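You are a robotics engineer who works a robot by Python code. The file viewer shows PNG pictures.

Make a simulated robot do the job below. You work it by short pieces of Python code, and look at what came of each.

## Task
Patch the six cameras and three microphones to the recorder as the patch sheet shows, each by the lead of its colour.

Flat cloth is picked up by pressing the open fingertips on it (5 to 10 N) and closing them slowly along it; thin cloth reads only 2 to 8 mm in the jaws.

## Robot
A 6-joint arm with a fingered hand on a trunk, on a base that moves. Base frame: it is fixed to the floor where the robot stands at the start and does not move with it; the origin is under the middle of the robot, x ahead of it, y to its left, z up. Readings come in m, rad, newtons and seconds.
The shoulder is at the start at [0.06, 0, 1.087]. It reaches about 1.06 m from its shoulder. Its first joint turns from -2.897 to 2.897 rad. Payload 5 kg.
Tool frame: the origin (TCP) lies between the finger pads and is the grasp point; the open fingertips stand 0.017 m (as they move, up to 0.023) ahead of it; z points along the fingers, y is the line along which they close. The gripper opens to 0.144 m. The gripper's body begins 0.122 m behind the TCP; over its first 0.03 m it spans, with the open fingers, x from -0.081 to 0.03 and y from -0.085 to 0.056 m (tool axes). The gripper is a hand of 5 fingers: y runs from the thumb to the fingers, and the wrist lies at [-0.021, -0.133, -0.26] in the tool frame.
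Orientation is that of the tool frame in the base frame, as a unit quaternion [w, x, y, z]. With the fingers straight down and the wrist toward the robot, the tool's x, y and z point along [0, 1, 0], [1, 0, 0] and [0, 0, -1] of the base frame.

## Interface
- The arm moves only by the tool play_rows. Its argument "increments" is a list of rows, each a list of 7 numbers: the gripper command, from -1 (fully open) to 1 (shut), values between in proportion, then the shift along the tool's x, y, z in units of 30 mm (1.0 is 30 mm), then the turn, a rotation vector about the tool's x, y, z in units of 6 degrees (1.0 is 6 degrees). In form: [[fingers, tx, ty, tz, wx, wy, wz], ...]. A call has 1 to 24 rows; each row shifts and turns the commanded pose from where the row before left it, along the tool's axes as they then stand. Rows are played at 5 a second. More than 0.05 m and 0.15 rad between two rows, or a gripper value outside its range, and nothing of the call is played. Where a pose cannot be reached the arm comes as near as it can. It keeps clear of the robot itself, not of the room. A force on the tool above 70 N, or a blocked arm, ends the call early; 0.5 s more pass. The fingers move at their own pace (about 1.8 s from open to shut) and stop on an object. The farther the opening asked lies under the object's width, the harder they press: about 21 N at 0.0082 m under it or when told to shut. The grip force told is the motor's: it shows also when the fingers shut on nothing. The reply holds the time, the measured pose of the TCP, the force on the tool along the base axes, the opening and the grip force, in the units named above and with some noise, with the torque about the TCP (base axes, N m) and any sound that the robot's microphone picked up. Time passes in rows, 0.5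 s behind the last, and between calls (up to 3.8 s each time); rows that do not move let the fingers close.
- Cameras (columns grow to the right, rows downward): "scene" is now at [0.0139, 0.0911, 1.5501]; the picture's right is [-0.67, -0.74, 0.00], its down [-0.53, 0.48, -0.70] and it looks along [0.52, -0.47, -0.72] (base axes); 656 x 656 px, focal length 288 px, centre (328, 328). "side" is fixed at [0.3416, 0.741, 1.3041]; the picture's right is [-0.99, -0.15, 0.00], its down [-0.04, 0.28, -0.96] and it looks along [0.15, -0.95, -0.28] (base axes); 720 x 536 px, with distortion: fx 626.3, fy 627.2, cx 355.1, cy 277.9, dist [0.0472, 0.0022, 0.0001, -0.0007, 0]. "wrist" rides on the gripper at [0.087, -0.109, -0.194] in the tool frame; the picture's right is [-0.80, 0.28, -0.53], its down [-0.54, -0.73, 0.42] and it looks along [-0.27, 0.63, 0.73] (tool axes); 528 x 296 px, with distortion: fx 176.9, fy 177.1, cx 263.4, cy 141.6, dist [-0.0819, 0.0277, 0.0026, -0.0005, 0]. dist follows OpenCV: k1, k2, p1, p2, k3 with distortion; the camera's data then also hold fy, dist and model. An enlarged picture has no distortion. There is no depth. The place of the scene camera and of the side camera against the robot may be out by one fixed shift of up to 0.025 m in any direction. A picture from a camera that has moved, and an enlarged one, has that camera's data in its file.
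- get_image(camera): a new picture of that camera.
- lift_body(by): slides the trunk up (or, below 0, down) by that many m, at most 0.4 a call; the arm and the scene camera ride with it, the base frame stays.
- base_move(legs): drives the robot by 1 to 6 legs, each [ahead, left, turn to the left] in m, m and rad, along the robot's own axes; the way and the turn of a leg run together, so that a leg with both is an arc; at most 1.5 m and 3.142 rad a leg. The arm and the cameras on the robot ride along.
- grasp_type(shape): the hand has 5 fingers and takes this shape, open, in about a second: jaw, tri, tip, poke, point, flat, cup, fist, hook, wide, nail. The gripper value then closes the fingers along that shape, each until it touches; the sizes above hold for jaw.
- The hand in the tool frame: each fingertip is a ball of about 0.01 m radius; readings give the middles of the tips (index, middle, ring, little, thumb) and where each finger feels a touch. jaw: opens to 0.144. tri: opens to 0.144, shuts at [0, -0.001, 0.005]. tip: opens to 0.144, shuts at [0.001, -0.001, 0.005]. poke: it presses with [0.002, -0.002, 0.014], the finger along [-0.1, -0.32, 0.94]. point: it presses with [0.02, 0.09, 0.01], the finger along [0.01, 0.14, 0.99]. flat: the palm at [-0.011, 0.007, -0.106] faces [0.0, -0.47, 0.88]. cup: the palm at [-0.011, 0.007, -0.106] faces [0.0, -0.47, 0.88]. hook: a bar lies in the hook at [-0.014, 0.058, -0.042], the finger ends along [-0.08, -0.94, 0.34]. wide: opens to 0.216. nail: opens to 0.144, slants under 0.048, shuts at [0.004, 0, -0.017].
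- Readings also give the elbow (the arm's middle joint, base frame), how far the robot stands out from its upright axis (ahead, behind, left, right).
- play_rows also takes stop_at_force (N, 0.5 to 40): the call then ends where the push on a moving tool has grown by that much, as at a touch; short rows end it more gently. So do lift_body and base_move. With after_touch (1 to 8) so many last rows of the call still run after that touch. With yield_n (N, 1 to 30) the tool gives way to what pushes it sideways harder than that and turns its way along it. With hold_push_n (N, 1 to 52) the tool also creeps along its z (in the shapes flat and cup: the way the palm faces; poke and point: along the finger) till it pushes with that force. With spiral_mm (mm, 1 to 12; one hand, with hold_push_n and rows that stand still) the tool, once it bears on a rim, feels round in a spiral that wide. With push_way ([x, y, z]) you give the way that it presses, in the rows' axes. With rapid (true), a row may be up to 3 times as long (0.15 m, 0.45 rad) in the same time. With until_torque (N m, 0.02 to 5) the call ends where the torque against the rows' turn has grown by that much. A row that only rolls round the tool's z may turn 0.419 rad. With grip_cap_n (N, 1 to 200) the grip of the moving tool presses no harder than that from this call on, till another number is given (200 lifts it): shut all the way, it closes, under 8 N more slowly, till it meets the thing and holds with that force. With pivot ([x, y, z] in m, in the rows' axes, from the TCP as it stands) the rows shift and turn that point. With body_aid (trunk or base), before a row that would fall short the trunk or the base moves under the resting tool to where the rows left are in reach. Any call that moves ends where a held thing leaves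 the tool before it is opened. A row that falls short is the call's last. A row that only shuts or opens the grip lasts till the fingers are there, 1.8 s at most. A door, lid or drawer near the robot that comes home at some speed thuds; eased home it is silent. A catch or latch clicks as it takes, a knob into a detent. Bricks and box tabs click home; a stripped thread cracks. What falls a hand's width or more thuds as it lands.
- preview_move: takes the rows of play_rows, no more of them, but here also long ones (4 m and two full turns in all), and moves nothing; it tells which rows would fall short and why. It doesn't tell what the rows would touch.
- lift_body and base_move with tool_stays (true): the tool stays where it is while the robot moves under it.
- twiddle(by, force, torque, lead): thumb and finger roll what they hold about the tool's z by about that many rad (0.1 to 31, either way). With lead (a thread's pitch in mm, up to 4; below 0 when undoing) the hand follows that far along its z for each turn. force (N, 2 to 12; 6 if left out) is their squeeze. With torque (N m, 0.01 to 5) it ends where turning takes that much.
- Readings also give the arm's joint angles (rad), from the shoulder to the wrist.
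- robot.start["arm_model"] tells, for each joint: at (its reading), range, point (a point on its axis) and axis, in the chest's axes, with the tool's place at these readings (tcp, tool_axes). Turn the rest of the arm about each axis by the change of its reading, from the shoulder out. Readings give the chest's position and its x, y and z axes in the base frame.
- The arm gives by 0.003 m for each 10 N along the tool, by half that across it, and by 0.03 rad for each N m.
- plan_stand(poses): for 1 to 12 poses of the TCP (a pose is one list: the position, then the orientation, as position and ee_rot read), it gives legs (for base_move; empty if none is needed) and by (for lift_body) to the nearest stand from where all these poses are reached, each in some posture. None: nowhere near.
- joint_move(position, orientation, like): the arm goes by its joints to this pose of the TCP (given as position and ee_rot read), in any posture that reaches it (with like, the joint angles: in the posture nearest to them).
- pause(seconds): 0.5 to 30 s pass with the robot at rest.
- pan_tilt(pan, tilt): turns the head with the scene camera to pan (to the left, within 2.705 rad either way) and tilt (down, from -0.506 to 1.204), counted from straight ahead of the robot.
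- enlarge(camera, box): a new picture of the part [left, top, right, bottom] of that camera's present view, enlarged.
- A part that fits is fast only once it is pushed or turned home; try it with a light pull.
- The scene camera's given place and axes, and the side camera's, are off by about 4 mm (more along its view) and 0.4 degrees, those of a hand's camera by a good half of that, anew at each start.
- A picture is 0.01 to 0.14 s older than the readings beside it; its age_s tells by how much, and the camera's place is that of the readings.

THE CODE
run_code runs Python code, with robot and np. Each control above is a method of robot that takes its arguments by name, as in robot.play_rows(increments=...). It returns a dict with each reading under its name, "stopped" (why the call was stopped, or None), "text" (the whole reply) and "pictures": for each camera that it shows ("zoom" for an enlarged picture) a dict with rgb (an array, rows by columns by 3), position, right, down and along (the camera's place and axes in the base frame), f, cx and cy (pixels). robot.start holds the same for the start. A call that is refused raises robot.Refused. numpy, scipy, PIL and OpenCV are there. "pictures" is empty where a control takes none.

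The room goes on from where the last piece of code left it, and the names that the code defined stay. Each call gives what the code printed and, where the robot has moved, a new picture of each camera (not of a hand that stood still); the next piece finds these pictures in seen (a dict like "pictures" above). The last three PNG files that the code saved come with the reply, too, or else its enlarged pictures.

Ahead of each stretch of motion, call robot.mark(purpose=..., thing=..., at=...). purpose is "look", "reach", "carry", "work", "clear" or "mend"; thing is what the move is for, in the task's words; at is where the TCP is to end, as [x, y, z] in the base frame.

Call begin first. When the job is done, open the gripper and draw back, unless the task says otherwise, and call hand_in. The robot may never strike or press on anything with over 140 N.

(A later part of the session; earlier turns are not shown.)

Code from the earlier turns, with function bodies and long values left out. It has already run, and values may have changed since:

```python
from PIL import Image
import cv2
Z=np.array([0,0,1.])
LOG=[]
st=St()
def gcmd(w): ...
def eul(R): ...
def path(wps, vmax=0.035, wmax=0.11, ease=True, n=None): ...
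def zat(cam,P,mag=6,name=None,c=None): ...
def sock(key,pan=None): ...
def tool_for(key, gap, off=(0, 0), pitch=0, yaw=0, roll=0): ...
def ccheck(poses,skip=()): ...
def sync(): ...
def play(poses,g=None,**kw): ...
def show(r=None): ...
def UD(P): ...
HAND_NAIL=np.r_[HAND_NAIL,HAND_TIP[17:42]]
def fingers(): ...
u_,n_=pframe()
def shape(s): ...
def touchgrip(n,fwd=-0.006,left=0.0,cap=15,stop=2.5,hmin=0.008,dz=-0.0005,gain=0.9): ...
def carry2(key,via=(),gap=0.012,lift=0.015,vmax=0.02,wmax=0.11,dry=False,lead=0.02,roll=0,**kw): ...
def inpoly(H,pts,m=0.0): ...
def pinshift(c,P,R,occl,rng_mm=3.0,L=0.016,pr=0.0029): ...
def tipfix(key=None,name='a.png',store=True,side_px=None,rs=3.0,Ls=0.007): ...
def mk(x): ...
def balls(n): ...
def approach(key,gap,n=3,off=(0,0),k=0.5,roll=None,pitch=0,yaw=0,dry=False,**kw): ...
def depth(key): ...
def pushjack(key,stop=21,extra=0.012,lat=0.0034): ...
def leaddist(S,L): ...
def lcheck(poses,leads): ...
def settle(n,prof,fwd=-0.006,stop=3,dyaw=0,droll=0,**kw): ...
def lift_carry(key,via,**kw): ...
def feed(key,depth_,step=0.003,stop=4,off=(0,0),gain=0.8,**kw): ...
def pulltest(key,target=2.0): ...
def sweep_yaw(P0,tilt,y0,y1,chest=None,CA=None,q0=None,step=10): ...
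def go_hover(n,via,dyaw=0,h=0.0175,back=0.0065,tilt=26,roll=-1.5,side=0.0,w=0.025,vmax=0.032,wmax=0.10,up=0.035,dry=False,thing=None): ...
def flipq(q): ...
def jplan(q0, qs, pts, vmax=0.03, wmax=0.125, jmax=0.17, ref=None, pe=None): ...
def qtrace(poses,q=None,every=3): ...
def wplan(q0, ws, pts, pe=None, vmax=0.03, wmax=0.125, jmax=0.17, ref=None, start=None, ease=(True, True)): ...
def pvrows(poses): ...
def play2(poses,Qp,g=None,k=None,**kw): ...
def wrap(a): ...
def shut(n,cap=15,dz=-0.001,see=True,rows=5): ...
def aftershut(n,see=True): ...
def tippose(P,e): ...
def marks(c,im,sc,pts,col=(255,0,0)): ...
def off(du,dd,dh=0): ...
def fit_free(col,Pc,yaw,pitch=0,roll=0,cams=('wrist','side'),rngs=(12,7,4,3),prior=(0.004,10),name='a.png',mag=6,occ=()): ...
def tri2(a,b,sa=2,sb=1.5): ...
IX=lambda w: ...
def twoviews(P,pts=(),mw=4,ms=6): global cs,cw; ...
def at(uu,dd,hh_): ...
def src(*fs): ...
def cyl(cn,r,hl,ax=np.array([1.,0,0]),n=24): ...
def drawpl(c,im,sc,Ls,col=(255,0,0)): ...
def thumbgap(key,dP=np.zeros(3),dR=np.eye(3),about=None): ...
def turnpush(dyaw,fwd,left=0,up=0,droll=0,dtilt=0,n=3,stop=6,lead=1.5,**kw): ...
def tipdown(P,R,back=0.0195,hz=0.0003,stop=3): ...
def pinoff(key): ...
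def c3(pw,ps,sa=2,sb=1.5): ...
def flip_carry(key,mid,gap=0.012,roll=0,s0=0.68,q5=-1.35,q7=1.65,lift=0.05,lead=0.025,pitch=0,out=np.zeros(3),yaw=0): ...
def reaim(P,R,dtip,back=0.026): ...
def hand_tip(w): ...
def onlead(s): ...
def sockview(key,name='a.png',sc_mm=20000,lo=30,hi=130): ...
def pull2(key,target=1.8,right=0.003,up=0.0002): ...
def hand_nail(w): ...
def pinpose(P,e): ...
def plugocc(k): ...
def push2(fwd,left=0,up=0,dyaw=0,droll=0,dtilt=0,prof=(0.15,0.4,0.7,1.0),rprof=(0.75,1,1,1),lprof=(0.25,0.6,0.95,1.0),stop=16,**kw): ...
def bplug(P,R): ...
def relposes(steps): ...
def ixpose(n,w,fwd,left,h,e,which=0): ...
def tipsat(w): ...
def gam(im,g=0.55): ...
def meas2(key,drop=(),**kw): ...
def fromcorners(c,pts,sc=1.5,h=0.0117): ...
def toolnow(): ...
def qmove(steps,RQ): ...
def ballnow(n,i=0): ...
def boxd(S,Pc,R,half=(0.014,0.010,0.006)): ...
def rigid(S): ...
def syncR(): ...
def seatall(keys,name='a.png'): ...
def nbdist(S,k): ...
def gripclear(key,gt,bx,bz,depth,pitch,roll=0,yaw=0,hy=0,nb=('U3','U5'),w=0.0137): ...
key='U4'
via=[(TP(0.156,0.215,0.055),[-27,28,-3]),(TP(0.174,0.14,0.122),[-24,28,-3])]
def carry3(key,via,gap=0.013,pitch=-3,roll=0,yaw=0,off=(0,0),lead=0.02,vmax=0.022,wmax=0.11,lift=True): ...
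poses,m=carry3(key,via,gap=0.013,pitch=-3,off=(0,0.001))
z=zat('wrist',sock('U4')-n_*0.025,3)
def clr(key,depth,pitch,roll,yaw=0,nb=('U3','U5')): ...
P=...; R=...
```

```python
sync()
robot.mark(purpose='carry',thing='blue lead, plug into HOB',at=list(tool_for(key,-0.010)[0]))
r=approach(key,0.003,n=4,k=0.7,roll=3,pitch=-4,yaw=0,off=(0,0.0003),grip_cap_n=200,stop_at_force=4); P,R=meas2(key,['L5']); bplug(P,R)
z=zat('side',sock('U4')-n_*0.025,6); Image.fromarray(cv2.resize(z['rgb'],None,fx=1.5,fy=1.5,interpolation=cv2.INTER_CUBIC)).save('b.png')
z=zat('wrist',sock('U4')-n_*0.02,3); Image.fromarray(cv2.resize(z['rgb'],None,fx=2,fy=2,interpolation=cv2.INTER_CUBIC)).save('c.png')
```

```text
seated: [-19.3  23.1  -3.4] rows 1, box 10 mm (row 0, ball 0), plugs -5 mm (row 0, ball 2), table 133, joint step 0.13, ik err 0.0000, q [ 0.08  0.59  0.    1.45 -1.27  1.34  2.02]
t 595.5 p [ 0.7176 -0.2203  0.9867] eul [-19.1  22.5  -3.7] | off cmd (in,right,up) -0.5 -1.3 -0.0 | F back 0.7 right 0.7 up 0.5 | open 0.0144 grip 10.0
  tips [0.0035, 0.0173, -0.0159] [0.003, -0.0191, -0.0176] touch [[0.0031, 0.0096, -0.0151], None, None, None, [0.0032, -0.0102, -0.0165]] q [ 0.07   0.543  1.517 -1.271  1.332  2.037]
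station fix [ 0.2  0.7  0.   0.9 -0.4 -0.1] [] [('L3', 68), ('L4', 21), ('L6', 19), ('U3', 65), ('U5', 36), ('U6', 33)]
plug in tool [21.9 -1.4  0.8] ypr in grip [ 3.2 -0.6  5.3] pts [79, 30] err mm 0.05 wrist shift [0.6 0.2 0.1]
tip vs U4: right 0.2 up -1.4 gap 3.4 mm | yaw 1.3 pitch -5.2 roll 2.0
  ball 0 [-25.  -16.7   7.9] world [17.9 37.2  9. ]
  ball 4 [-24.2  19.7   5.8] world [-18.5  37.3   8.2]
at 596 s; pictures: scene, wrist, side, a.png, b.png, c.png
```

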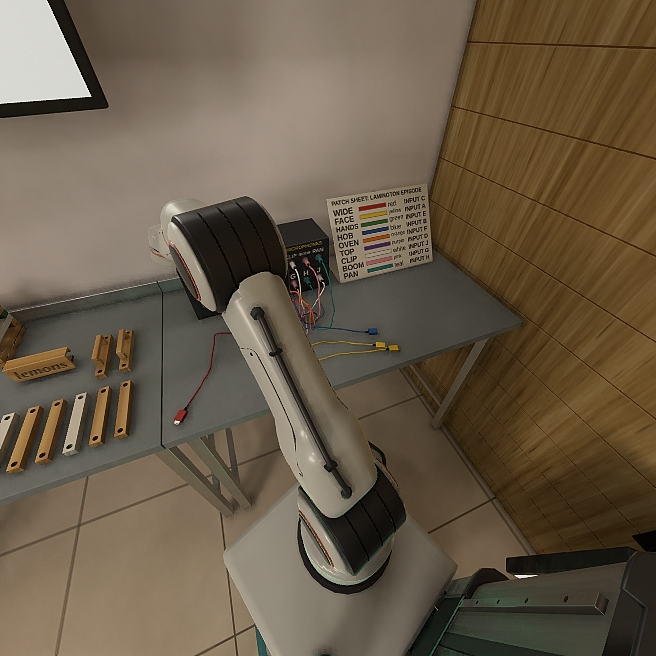

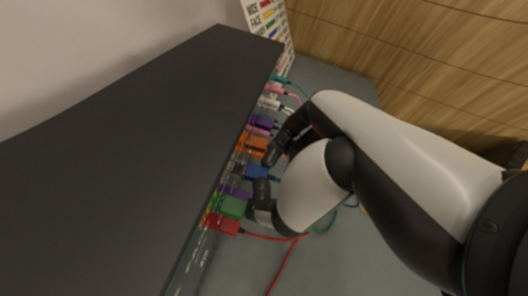

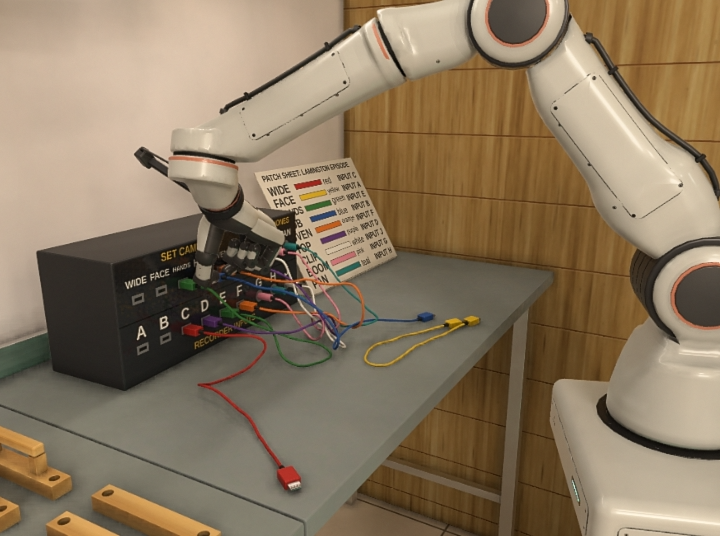

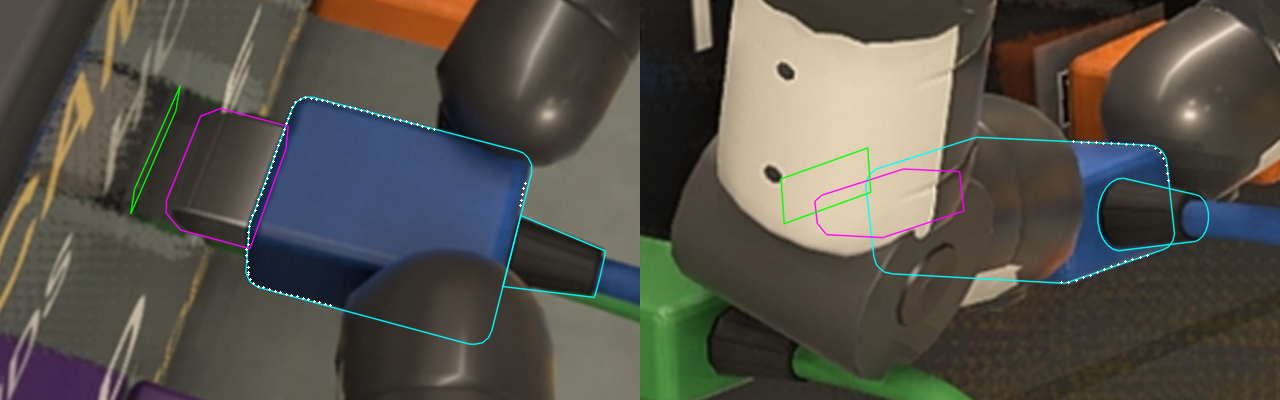

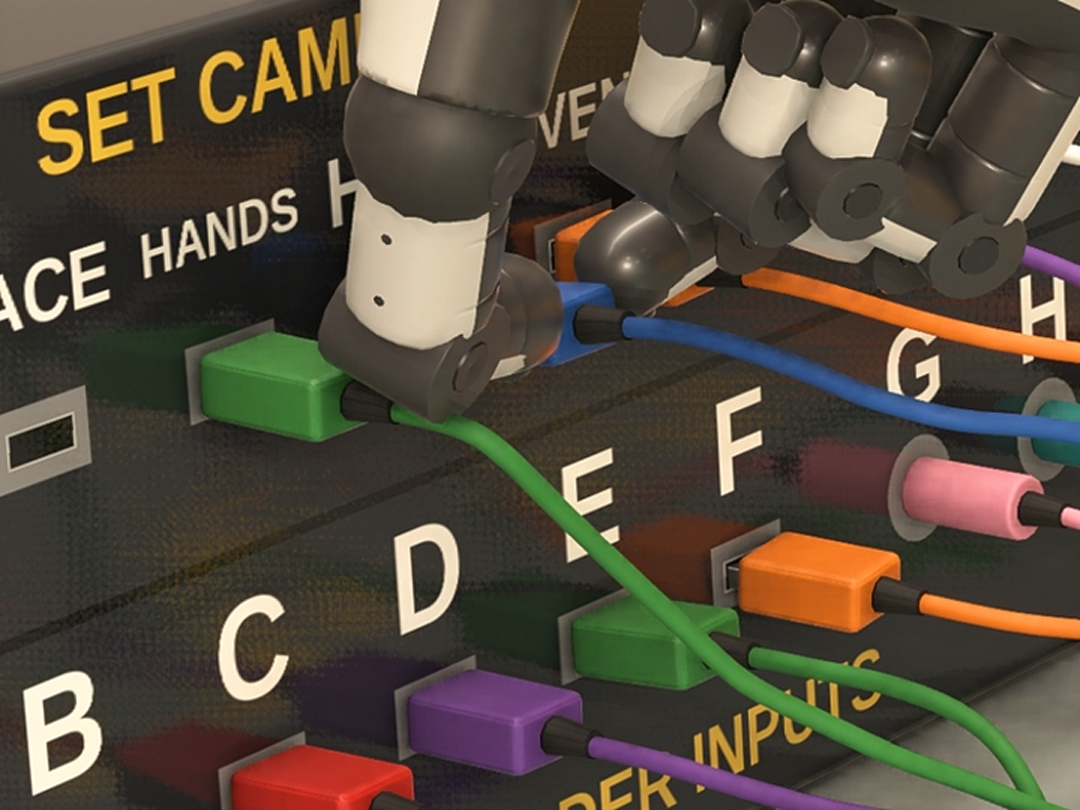

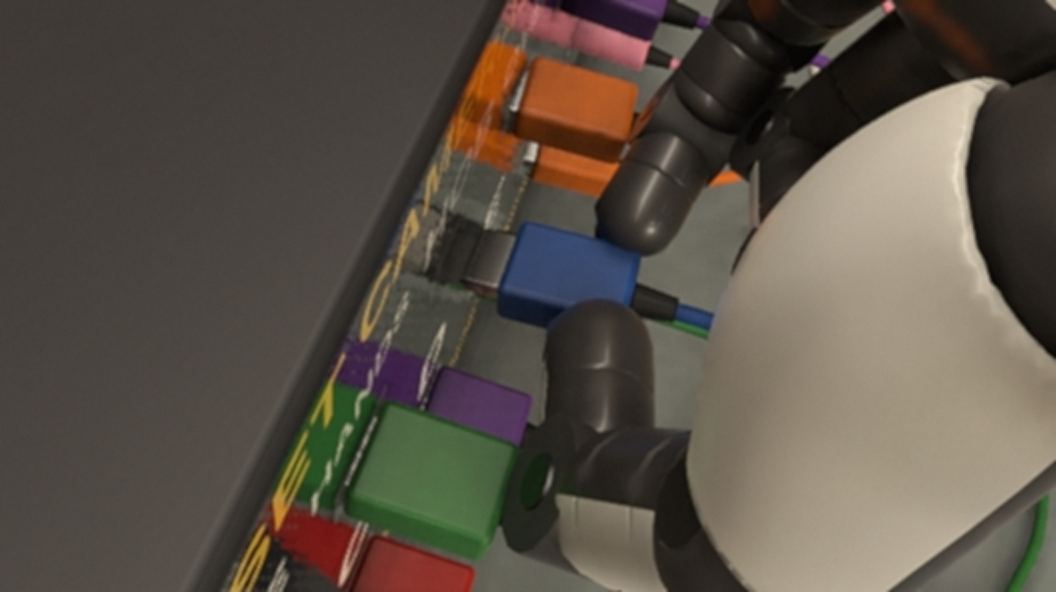

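```python
sync()
robot.mark(purpose='work',thing='blue plug into HOB',at=list(tool_for(key,-0.006)[0]))
r=play(relposes([(0.8,-0.2,1.1,-0.5,0.3),(2.6,-0.2,1.1,-0.6,0.4),(4.6,-0.2,1.1,-0.6,0.4),(6.6,-0.2,1.1,-0.6,0.4),(8.6,-0.2,1.1,-0.6,0.4),(10.4,-0.2,1.1,-0.6,0.4)]),stop_at_force=10); show()
P,R=meas2(key,['L5']); bplug(P,R)
def look(key,d=0.025):
    z=zat('side',sock(key)-n_*d,6); Image.fromarray(cv2.resize(z['rgb'],None,fx=1.5,fy=1.5,interpolation=cv2.INTER_CUBIC)).save('b.png')
    z=zat('wrist',sock(key)-n_*(d-0.005),3.5); Image.fromarray(cv2.resize(z['rgb'],None,fx=2,fy=2,interpolation=cv2.INTER_CUBIC)).save('c.png')
look(key)
```

```text
t 597.2 p [ 0.7246 -0.2245  0.99  ] eul [-19.8  23.4  -3.3] | off cmd (in,right,up) -3.1 0.6 2.0 | F back 7.8 right 0.7 up 3.0 | open 0.0143 grip 21.4
  tips [0.0035, 0.0173, -0.0159] [0.0027, -0.0179, -0.0178] touch [[0.0018, 0.0101, -0.0134], None, None, None, [-0.0001, -0.0135, -0.0135]] q [ 0.075  0.56   1.485 -1.267  1.333  2.037]
station fix [ 0.2  0.2  0.5  2.7 -1.2 -0.3] [] [('L3', 66), ('L4', 14), ('L6', 13), ('U3', 49), ('U5', 24), ('U6', 36)]
plug in tool [20.2 -3.3  1.9] ypr in grip [ 6.5 -2.3  3.7] pts [82, 29] err mm 0.04 wrist shift [0.6 0.2 0. ]
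tip vs U4: right -0.2 up 0.3 gap -3.4 mm | yaw 4.1 pitch -6.1 roll 1.1
  ball 0 [-25.4 -17.4   8.5] world [19.7 29.6 12.2]
  ball 4 [-23.1  17.8   7.6] world [-15.6  29.8  11.7]
at 597 s; pictures: scene, wrist, side, a.png, b.png, c.png
```

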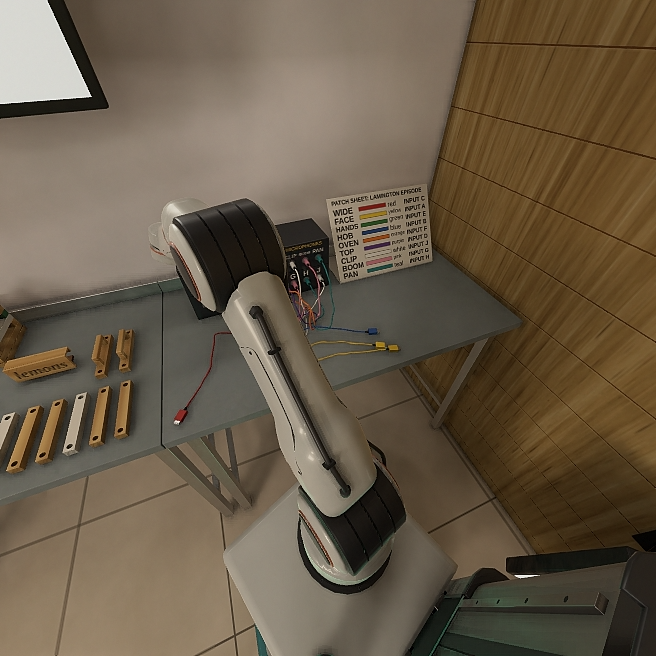

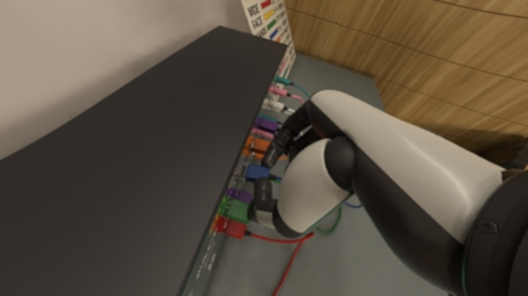

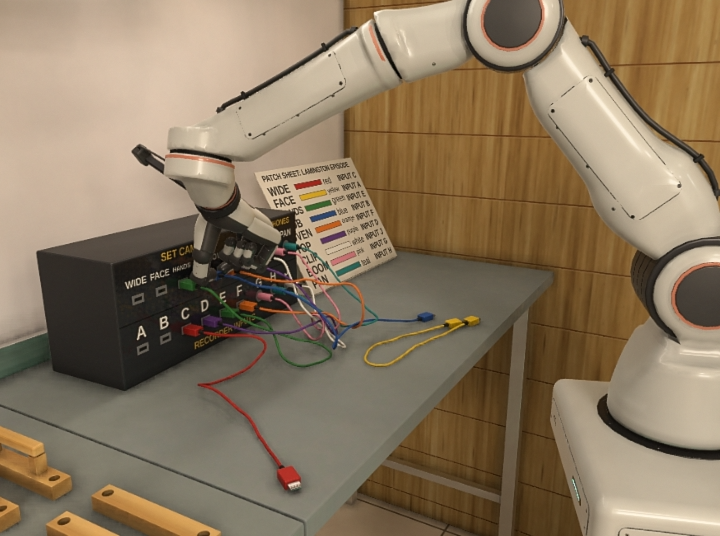

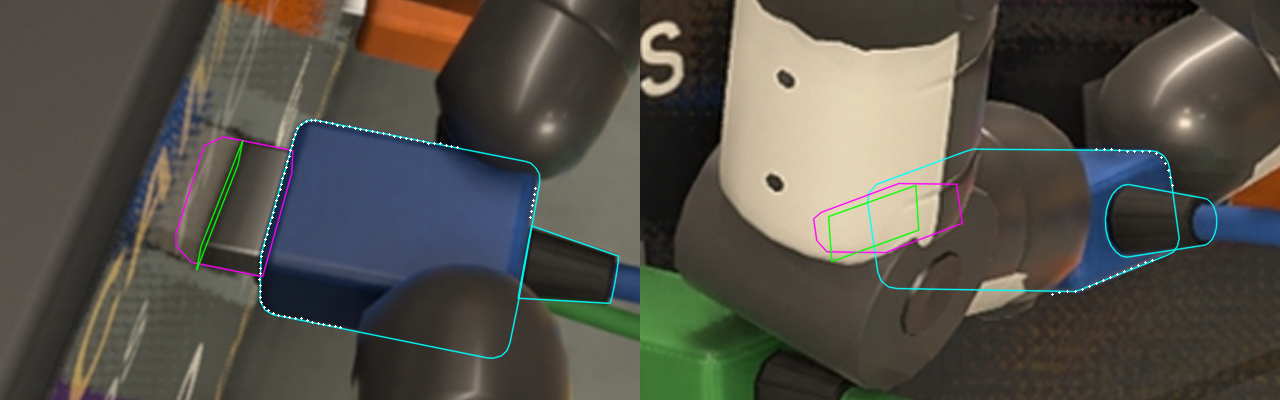

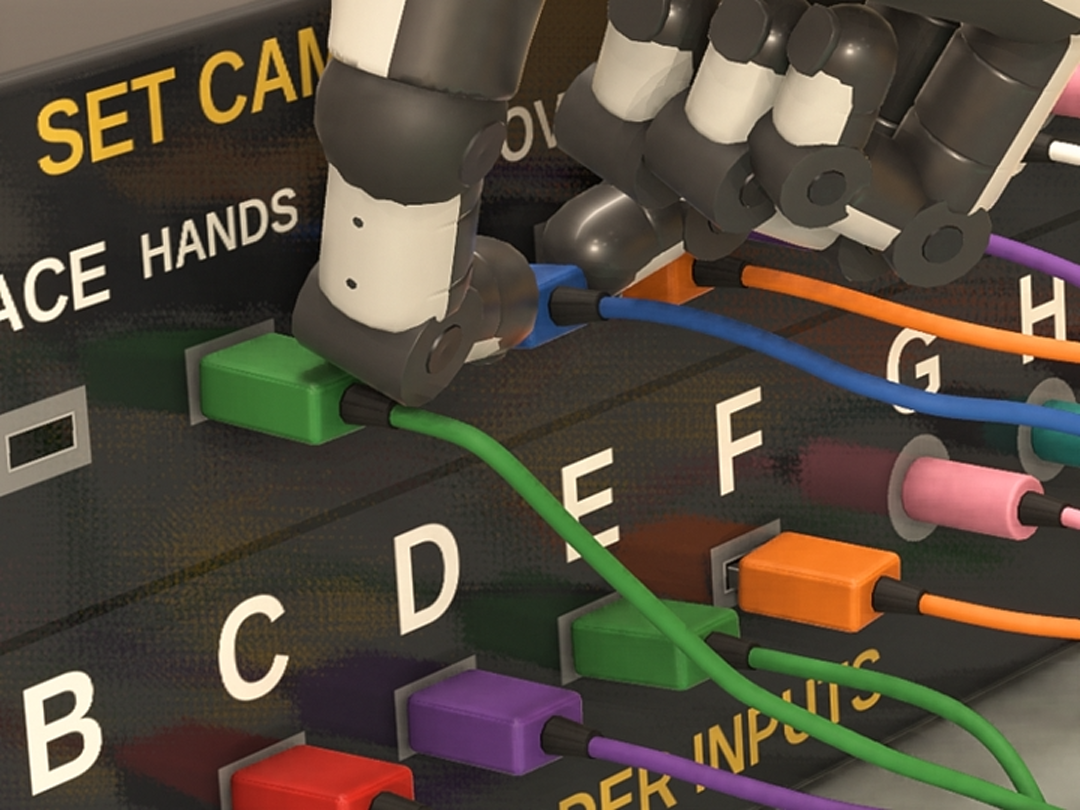

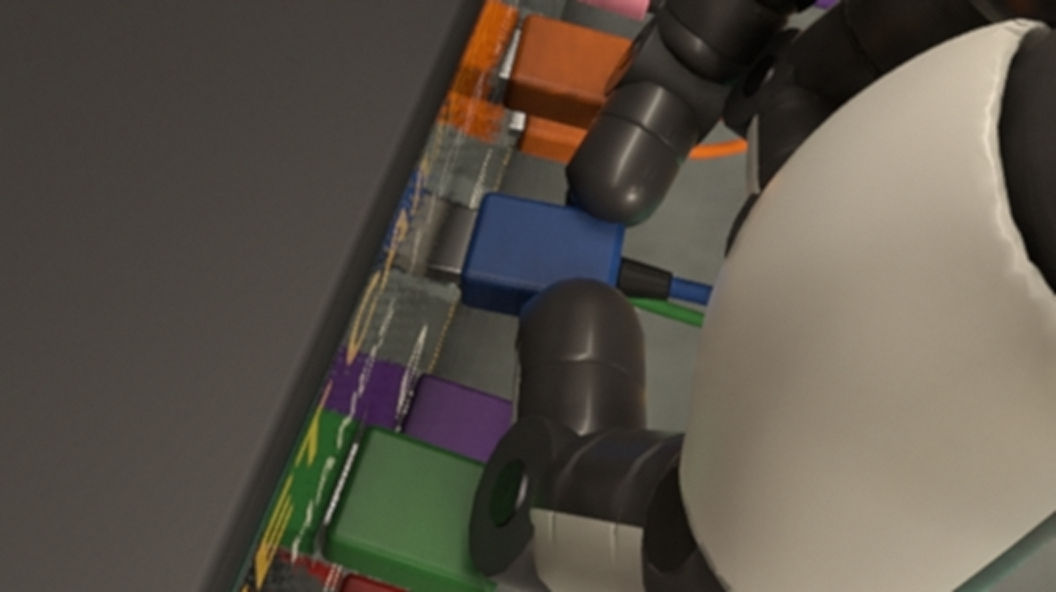

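```python
r=play(relposes([(0,-0.6,0,0,0,1.2),(0.8,-1.3,0,0,0,2.3),(2.0,-1.5,0,0,0,2.5),(3.2,-1.5,0,0,0,2.5),(4.2,-1.5,0,0,0,2.5)]),stop_at_force=8); show()
P,R=meas2(key,['L5']); bplug(P,R); look(key)
```

```text
t 598.4 p [ 0.7273 -0.2244  0.989 ] eul [-19.9  23.4  -1.2] | off cmd (in,right,up) -4.8 1.9 1.0 | F back 13.0 right 2.9 up 2.3 | open 0.0147 grip 20.6
  tips [0.0035, 0.0173, -0.0159] [0.0026, -0.0183, -0.0193] touch [[0.0016, 0.0104, -0.014], None, None, None, [0.0009, -0.0096, -0.0163]] q [ 0.087  0.552  1.489 -1.225  1.295  2.025]
station fix [-0.6  0.5  0.3  0.3  0.7 -1.1] [] [('L3', 56), ('L4', 11), ('L6', 10), ('U3', 43), ('U5', 22), ('U6', 37)]
plug in tool [19.4 -2.7  0.6] ypr in grip [ 6.4 -3.1  2.7] pts [76, 31] err mm 0.05 wrist shift [0.7 0.3 0. ]
tip vs U4: right -0.9 up 0.2 gap -4.6 mm | yaw 5.0 pitch -6.8 roll 2.0
  ball 0 [-24.1 -17.1   7. ] world [19.3 26.9 10.6]
  ball 4 [-22.6  18.6   8. ] world [-16.4  28.2  12.7]
at 598 s; pictures: scene, wrist, side, a.png, b.png, c.png
```

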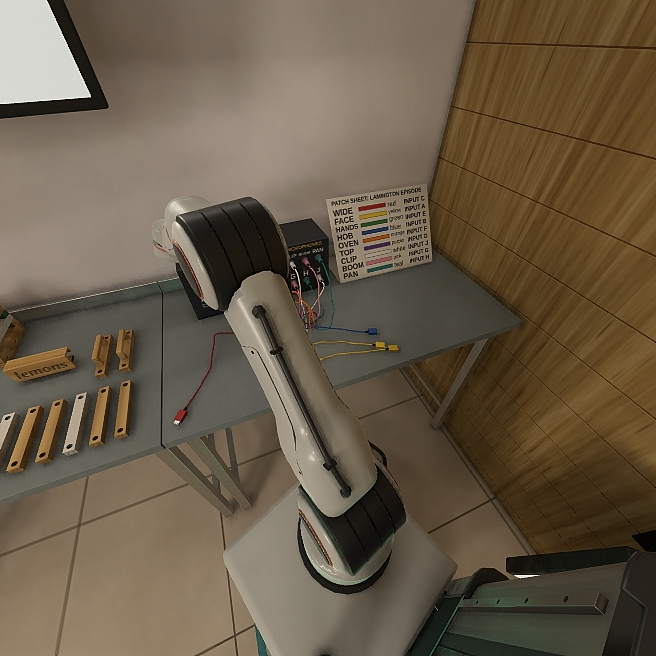

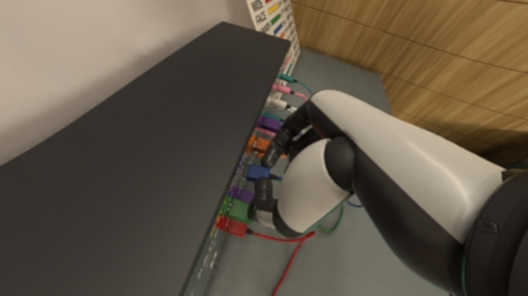

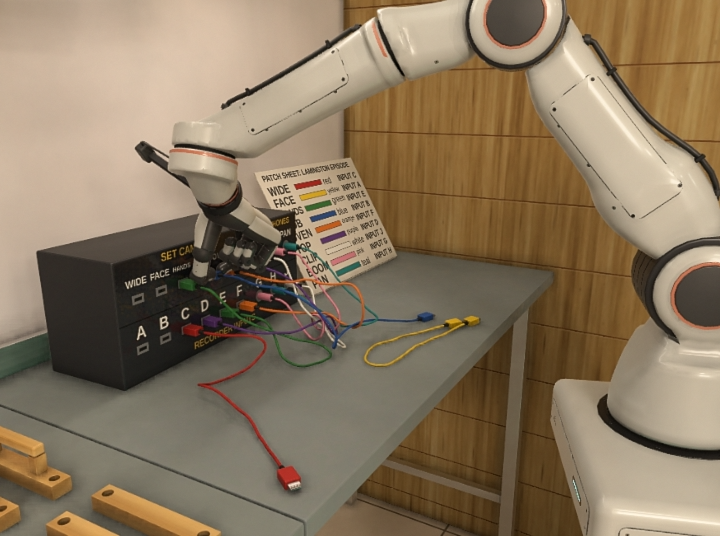

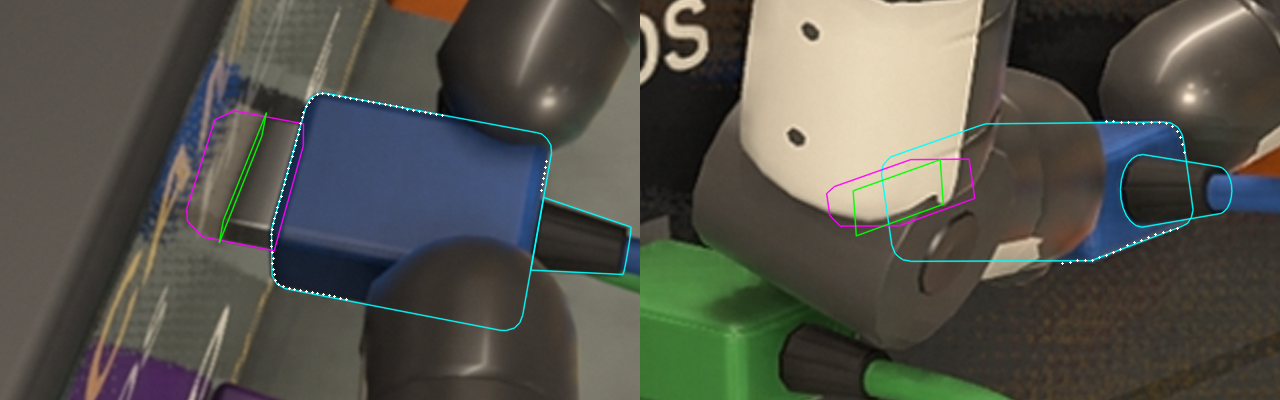

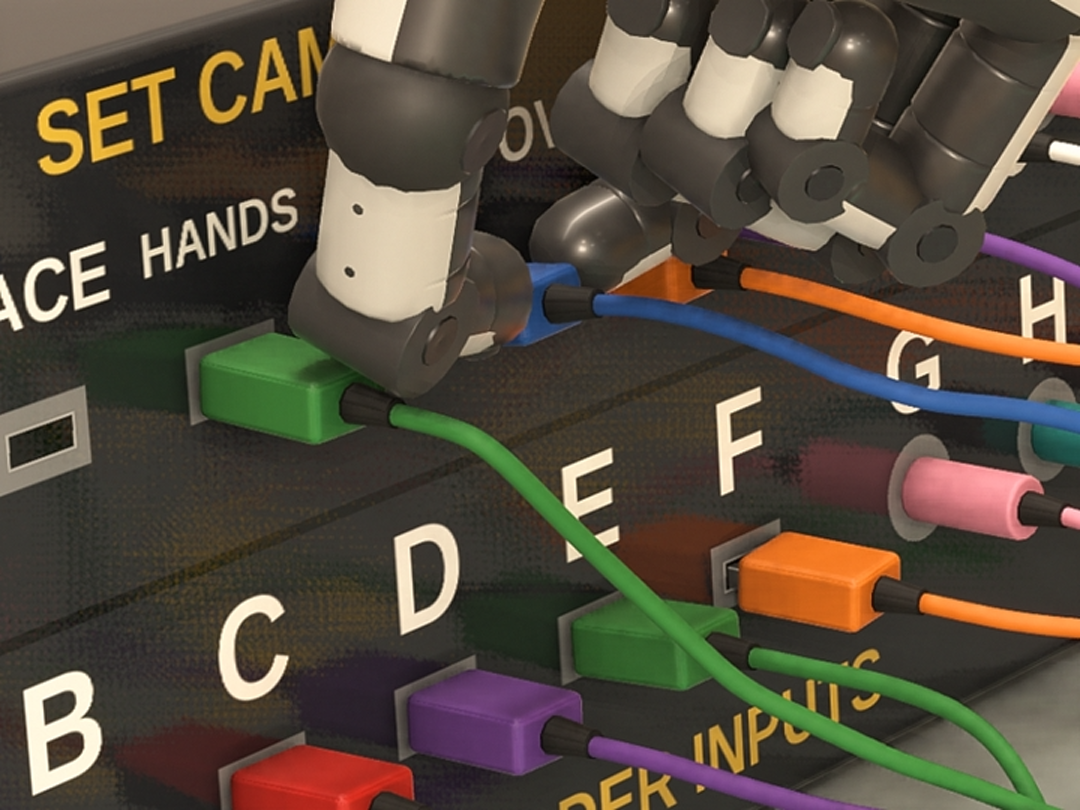

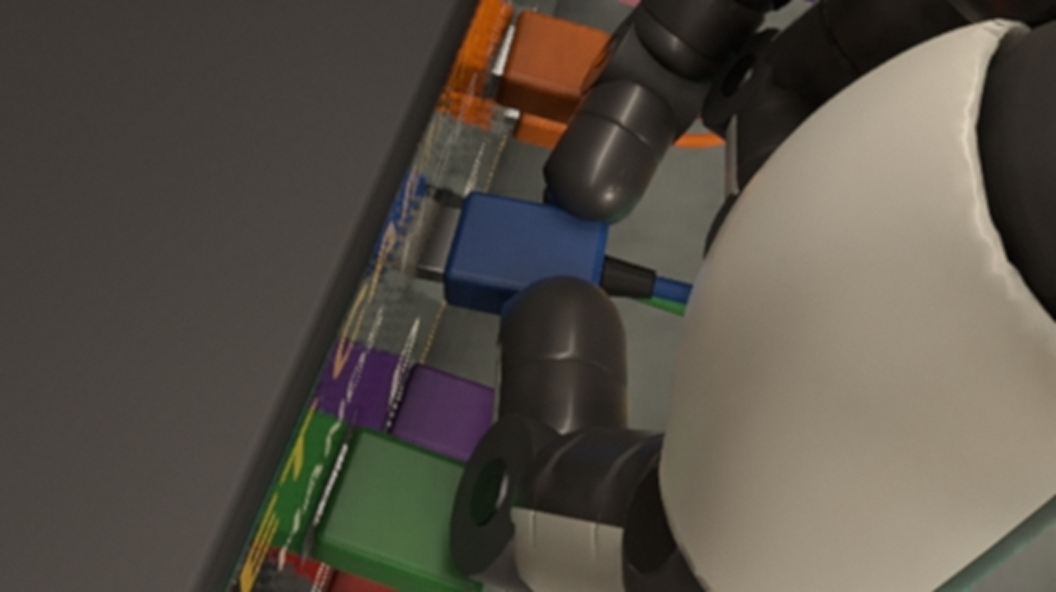

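```python
r=play(relposes([(0,-1.0,-0.7,-0.5,0.4,0.2),(0.2,-2.0,-1.5,-1.0,0.8,0.4),(0.7,-2.2,-1.7,-1.0,0.8,0.4)]),stop_at_force=7); show()
P,R=meas2(key,['L5']); bplug(P,R); look(key)
```

```text
t 599.3 p [ 0.7279 -0.2239  0.9888] eul [-20.7  24.2  -0.8] | off cmd (in,right,up) -5.4 3.4 2.5 | F back 15.0 right 4.6 up 3.5 | open 0.0147 grip 20.4
  tips [0.0035, 0.0173, -0.0159] [0.0026, -0.0183, -0.0193] touch [[0.0014, 0.0102, -0.0133], None, None, None, [0.0007, -0.0116, -0.0163]] q [ 0.086  0.552  1.492 -1.229  1.292  2.051]
station fix [-0.1  0.1  1.   2.8 -0.2  0.6] [] [('L3', 35), ('L4', 10), ('L6', 9), ('U3', 40), ('U5', 23), ('U6', 38)]
plug in tool [19.4 -2.3  1. ] ypr in grip [ 6.4 -3.2  2.2] pts [76, 32] err mm 0.04 wrist shift [0.7 0.3 0. ]
tip vs U4: right -0.8 up 0.1 gap -5.1 mm | yaw 4.4 pitch -6.1 roll 1.8
  ball 0 [-24.2 -16.8   7.1] world [18.7 26.9 10.2]
  ball 4 [-22.7  18.9   8.5] world [-17.   27.9  12.5]
at 599 s; pictures: scene, wrist, side, a.png, b.png, c.png
```

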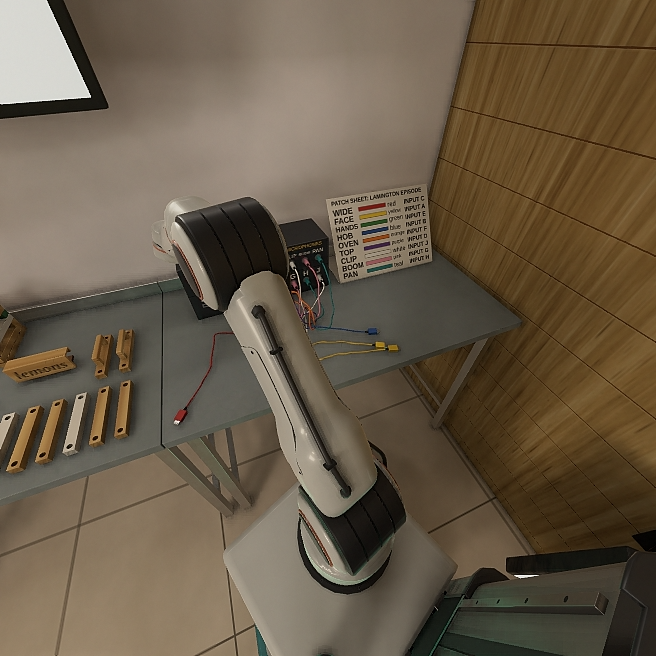

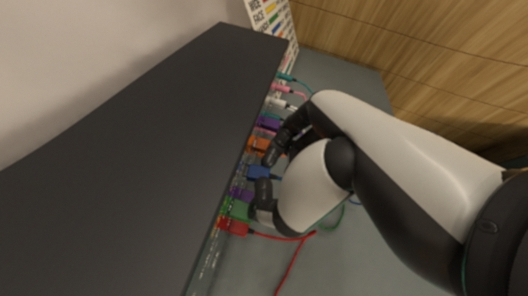

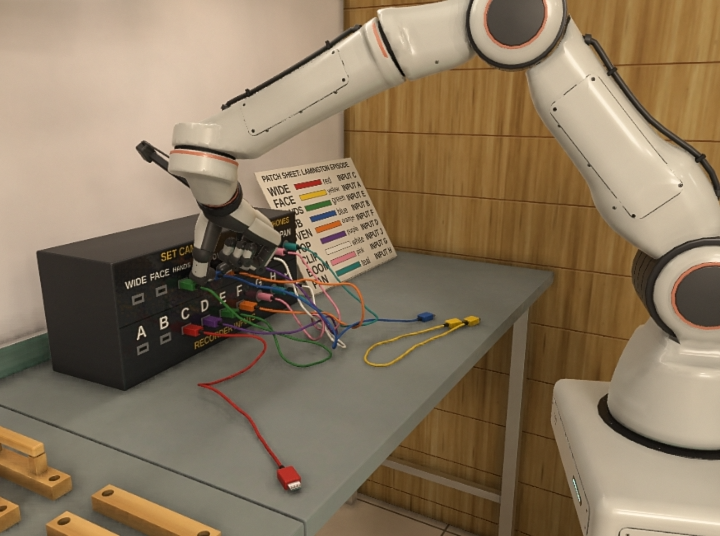

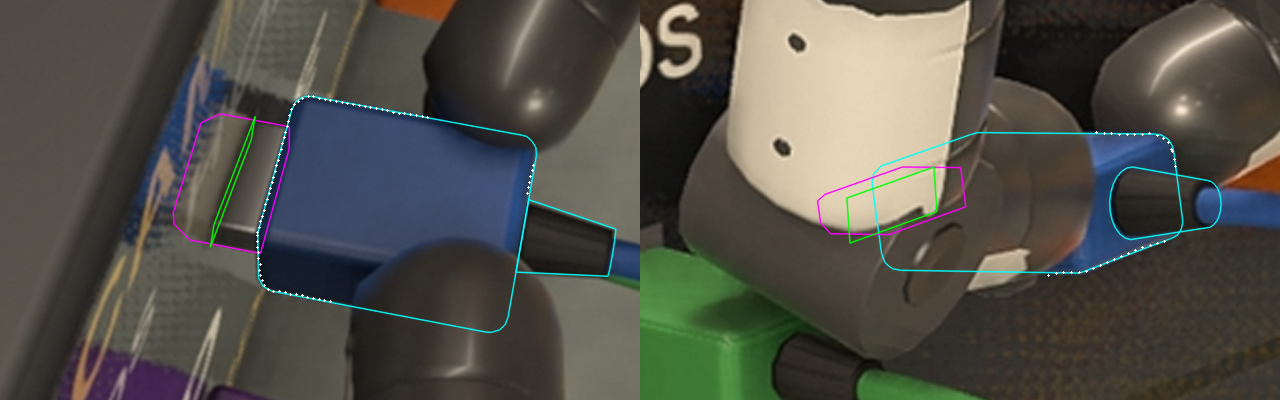

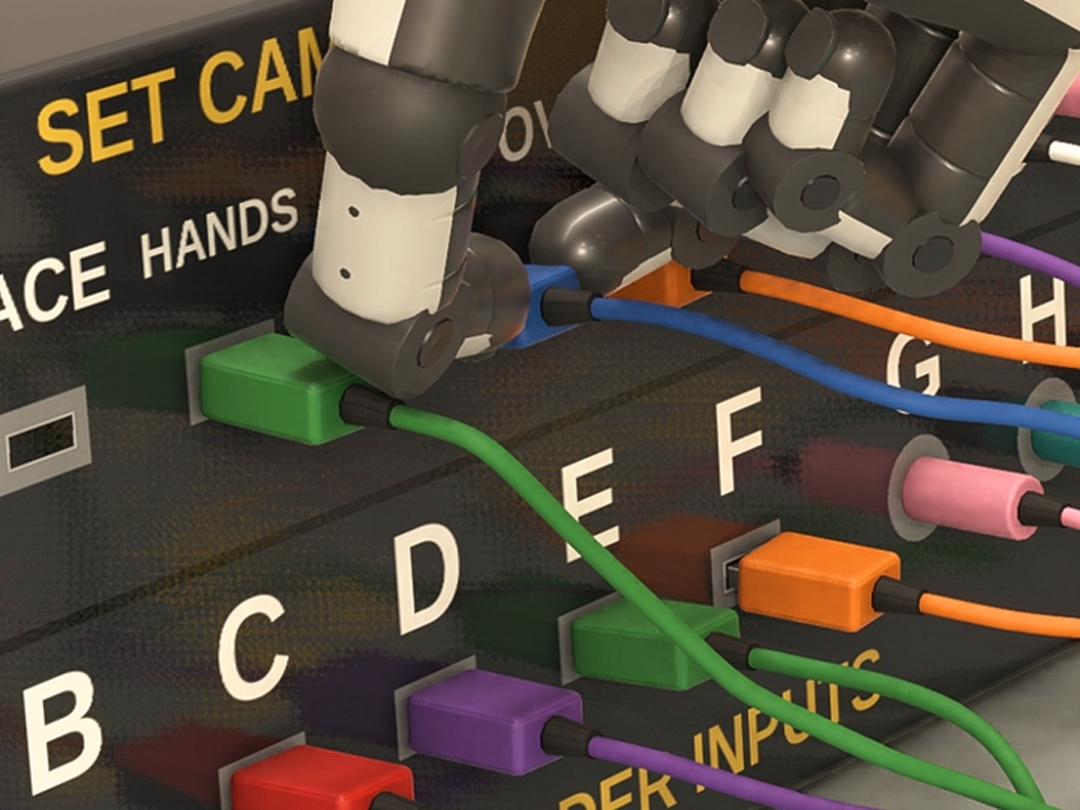

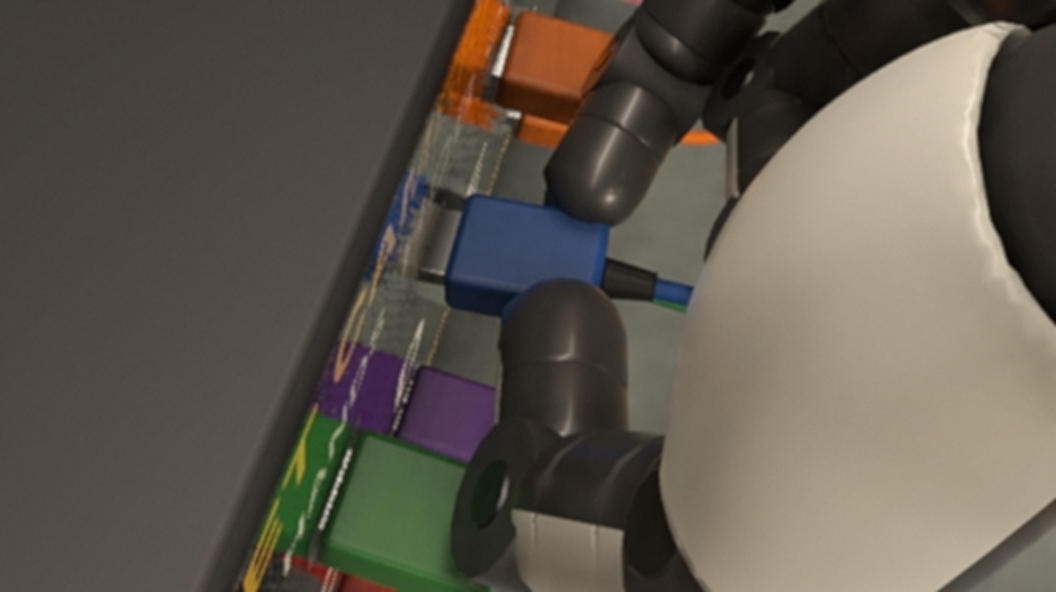

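```python
r=play(relposes([(-1.5,1.4,1.0),(-3.2,2.5,1.9),(-3.8,2.8,2.2),(-3.8,2.8,2.2),(-3.8,2.8,2.2)])); show()
P,R=meas2(key,['L5']); bplug(P,R)
```

```text
t 600.6 p [ 0.7276 -0.224   0.988 ] eul [-20.4  24.1  -1. ] | off cmd (in,right,up) -1.8 0.8 -0.5 | F back 6.3 right 0.9 up 0.5 | open 0.0146 grip 20.6
  tips [0.0051, 0.0169, -0.0152] [0.0026, -0.0183, -0.0193] touch [[0.0035, 0.0096, -0.0137], None, None, None, [0.0023, -0.0107, -0.0153]] q [ 0.086  0.546  1.501 -1.229  1.288  2.049]
station fix [-0.9  0.2  0.2  1.6  1.1 -0.2] [] [('L3', 46), ('L4', 10), ('L6', 6), ('U3', 41), ('U5', 22), ('U6', 35)]
plug in tool [20.  -2.6 -0.1] ypr in grip [ 6.4 -3.   2.5] pts [73, 31] err mm 0.05 wrist shift [0.6 0.2 0.1]
tip vs U4: right -1.0 up 0.5 gap -5.0 mm | yaw 4.5 pitch -6.0 roll 1.9
  ball 0 [-22.5 -16.9   6.2] world [18.5 25.3  9.5]
  ball 4 [-22.8  18.6   7.2] world [-16.8  28.1  11.7]
at 601 s; pictures: scene, wrist, side, a.png
```

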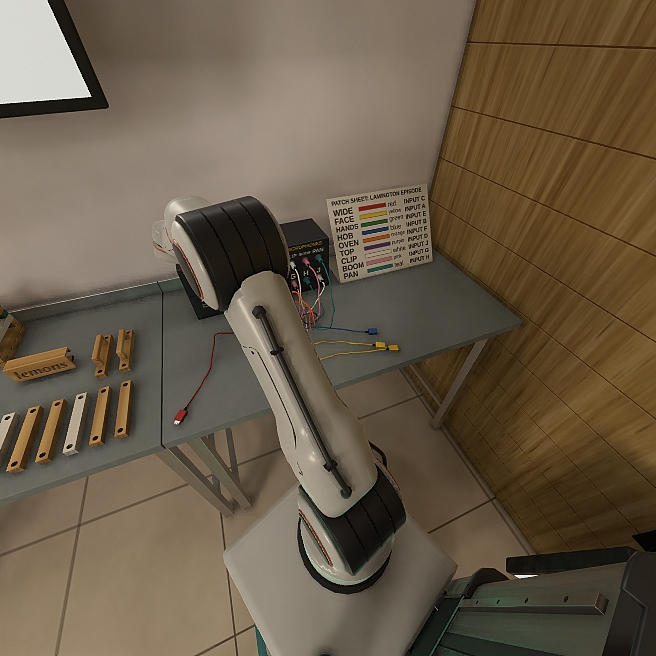

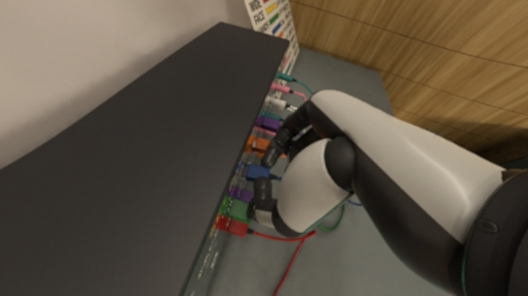

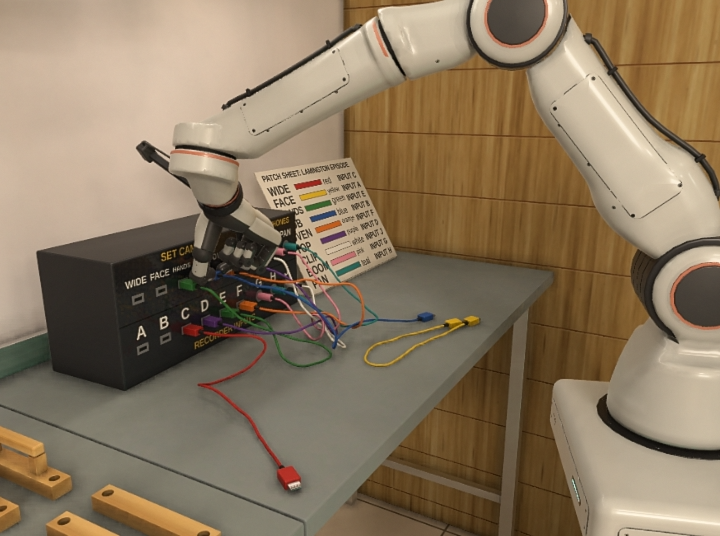

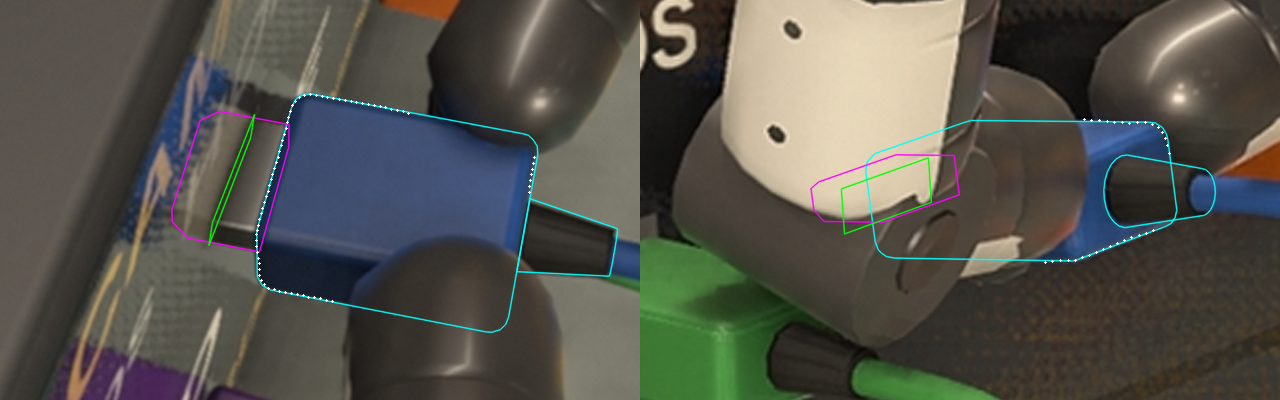

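```python
r=play(relposes([(-1.2,0.4,0.2),(-1.6,0.6,0.6),(-1.6,0.6,0.8),(-1.6,0.6,0.8),(-1.6,0.6,0.8)]),g=[1]+[gcmd(0.022)]*4); show()
P,R=meas2(key,['L5'],store=False); bplug(P,R); look(key)
```

```text
t 602.7 p [ 0.7272 -0.2239  0.9886] eul [-20.4  24.   -0.9] | off cmd (in,right,up) -0.6 0.3 -0.7 | F back 0.3 right 0.4 up 0.6 | open 0.0219 grip 0.1
  tips [0.0043, 0.0219, -0.0161] [0.0025, -0.0222, -0.0184] touch [None, None, None, None, [-0.0016, -0.0408, -0.0118]] q [ 0.087  0.543  1.501 -1.227  1.286  2.046]
station fix [-0.1 -0.3  0.5  1.1 -0.9 -1.2] [] [('L3', 34), ('L4', 10), ('L6', 9), ('U3', 36), ('U5', 22), ('U6', 35)]
plug in tool [19.7 -2.4  0.8] ypr in grip [ 5.9 -0.5  1.6] pts [98, 38] err mm 0.04 wrist shift [0.6 0.2 0.2]
tip vs U4: right -0.7 up 0.5 gap -4.7 mm | yaw 4.1 pitch -3.6 roll 1.1
  ball 0 [-23.8 -21.7   8.5] world [23.5 26.9 10.6]
  ball 4 [-21.9  22.4   8.5] world [-20.6  28.1  11.4]
at 603 s; pictures: scene, wrist, side, a.png, b.png, c.png
```

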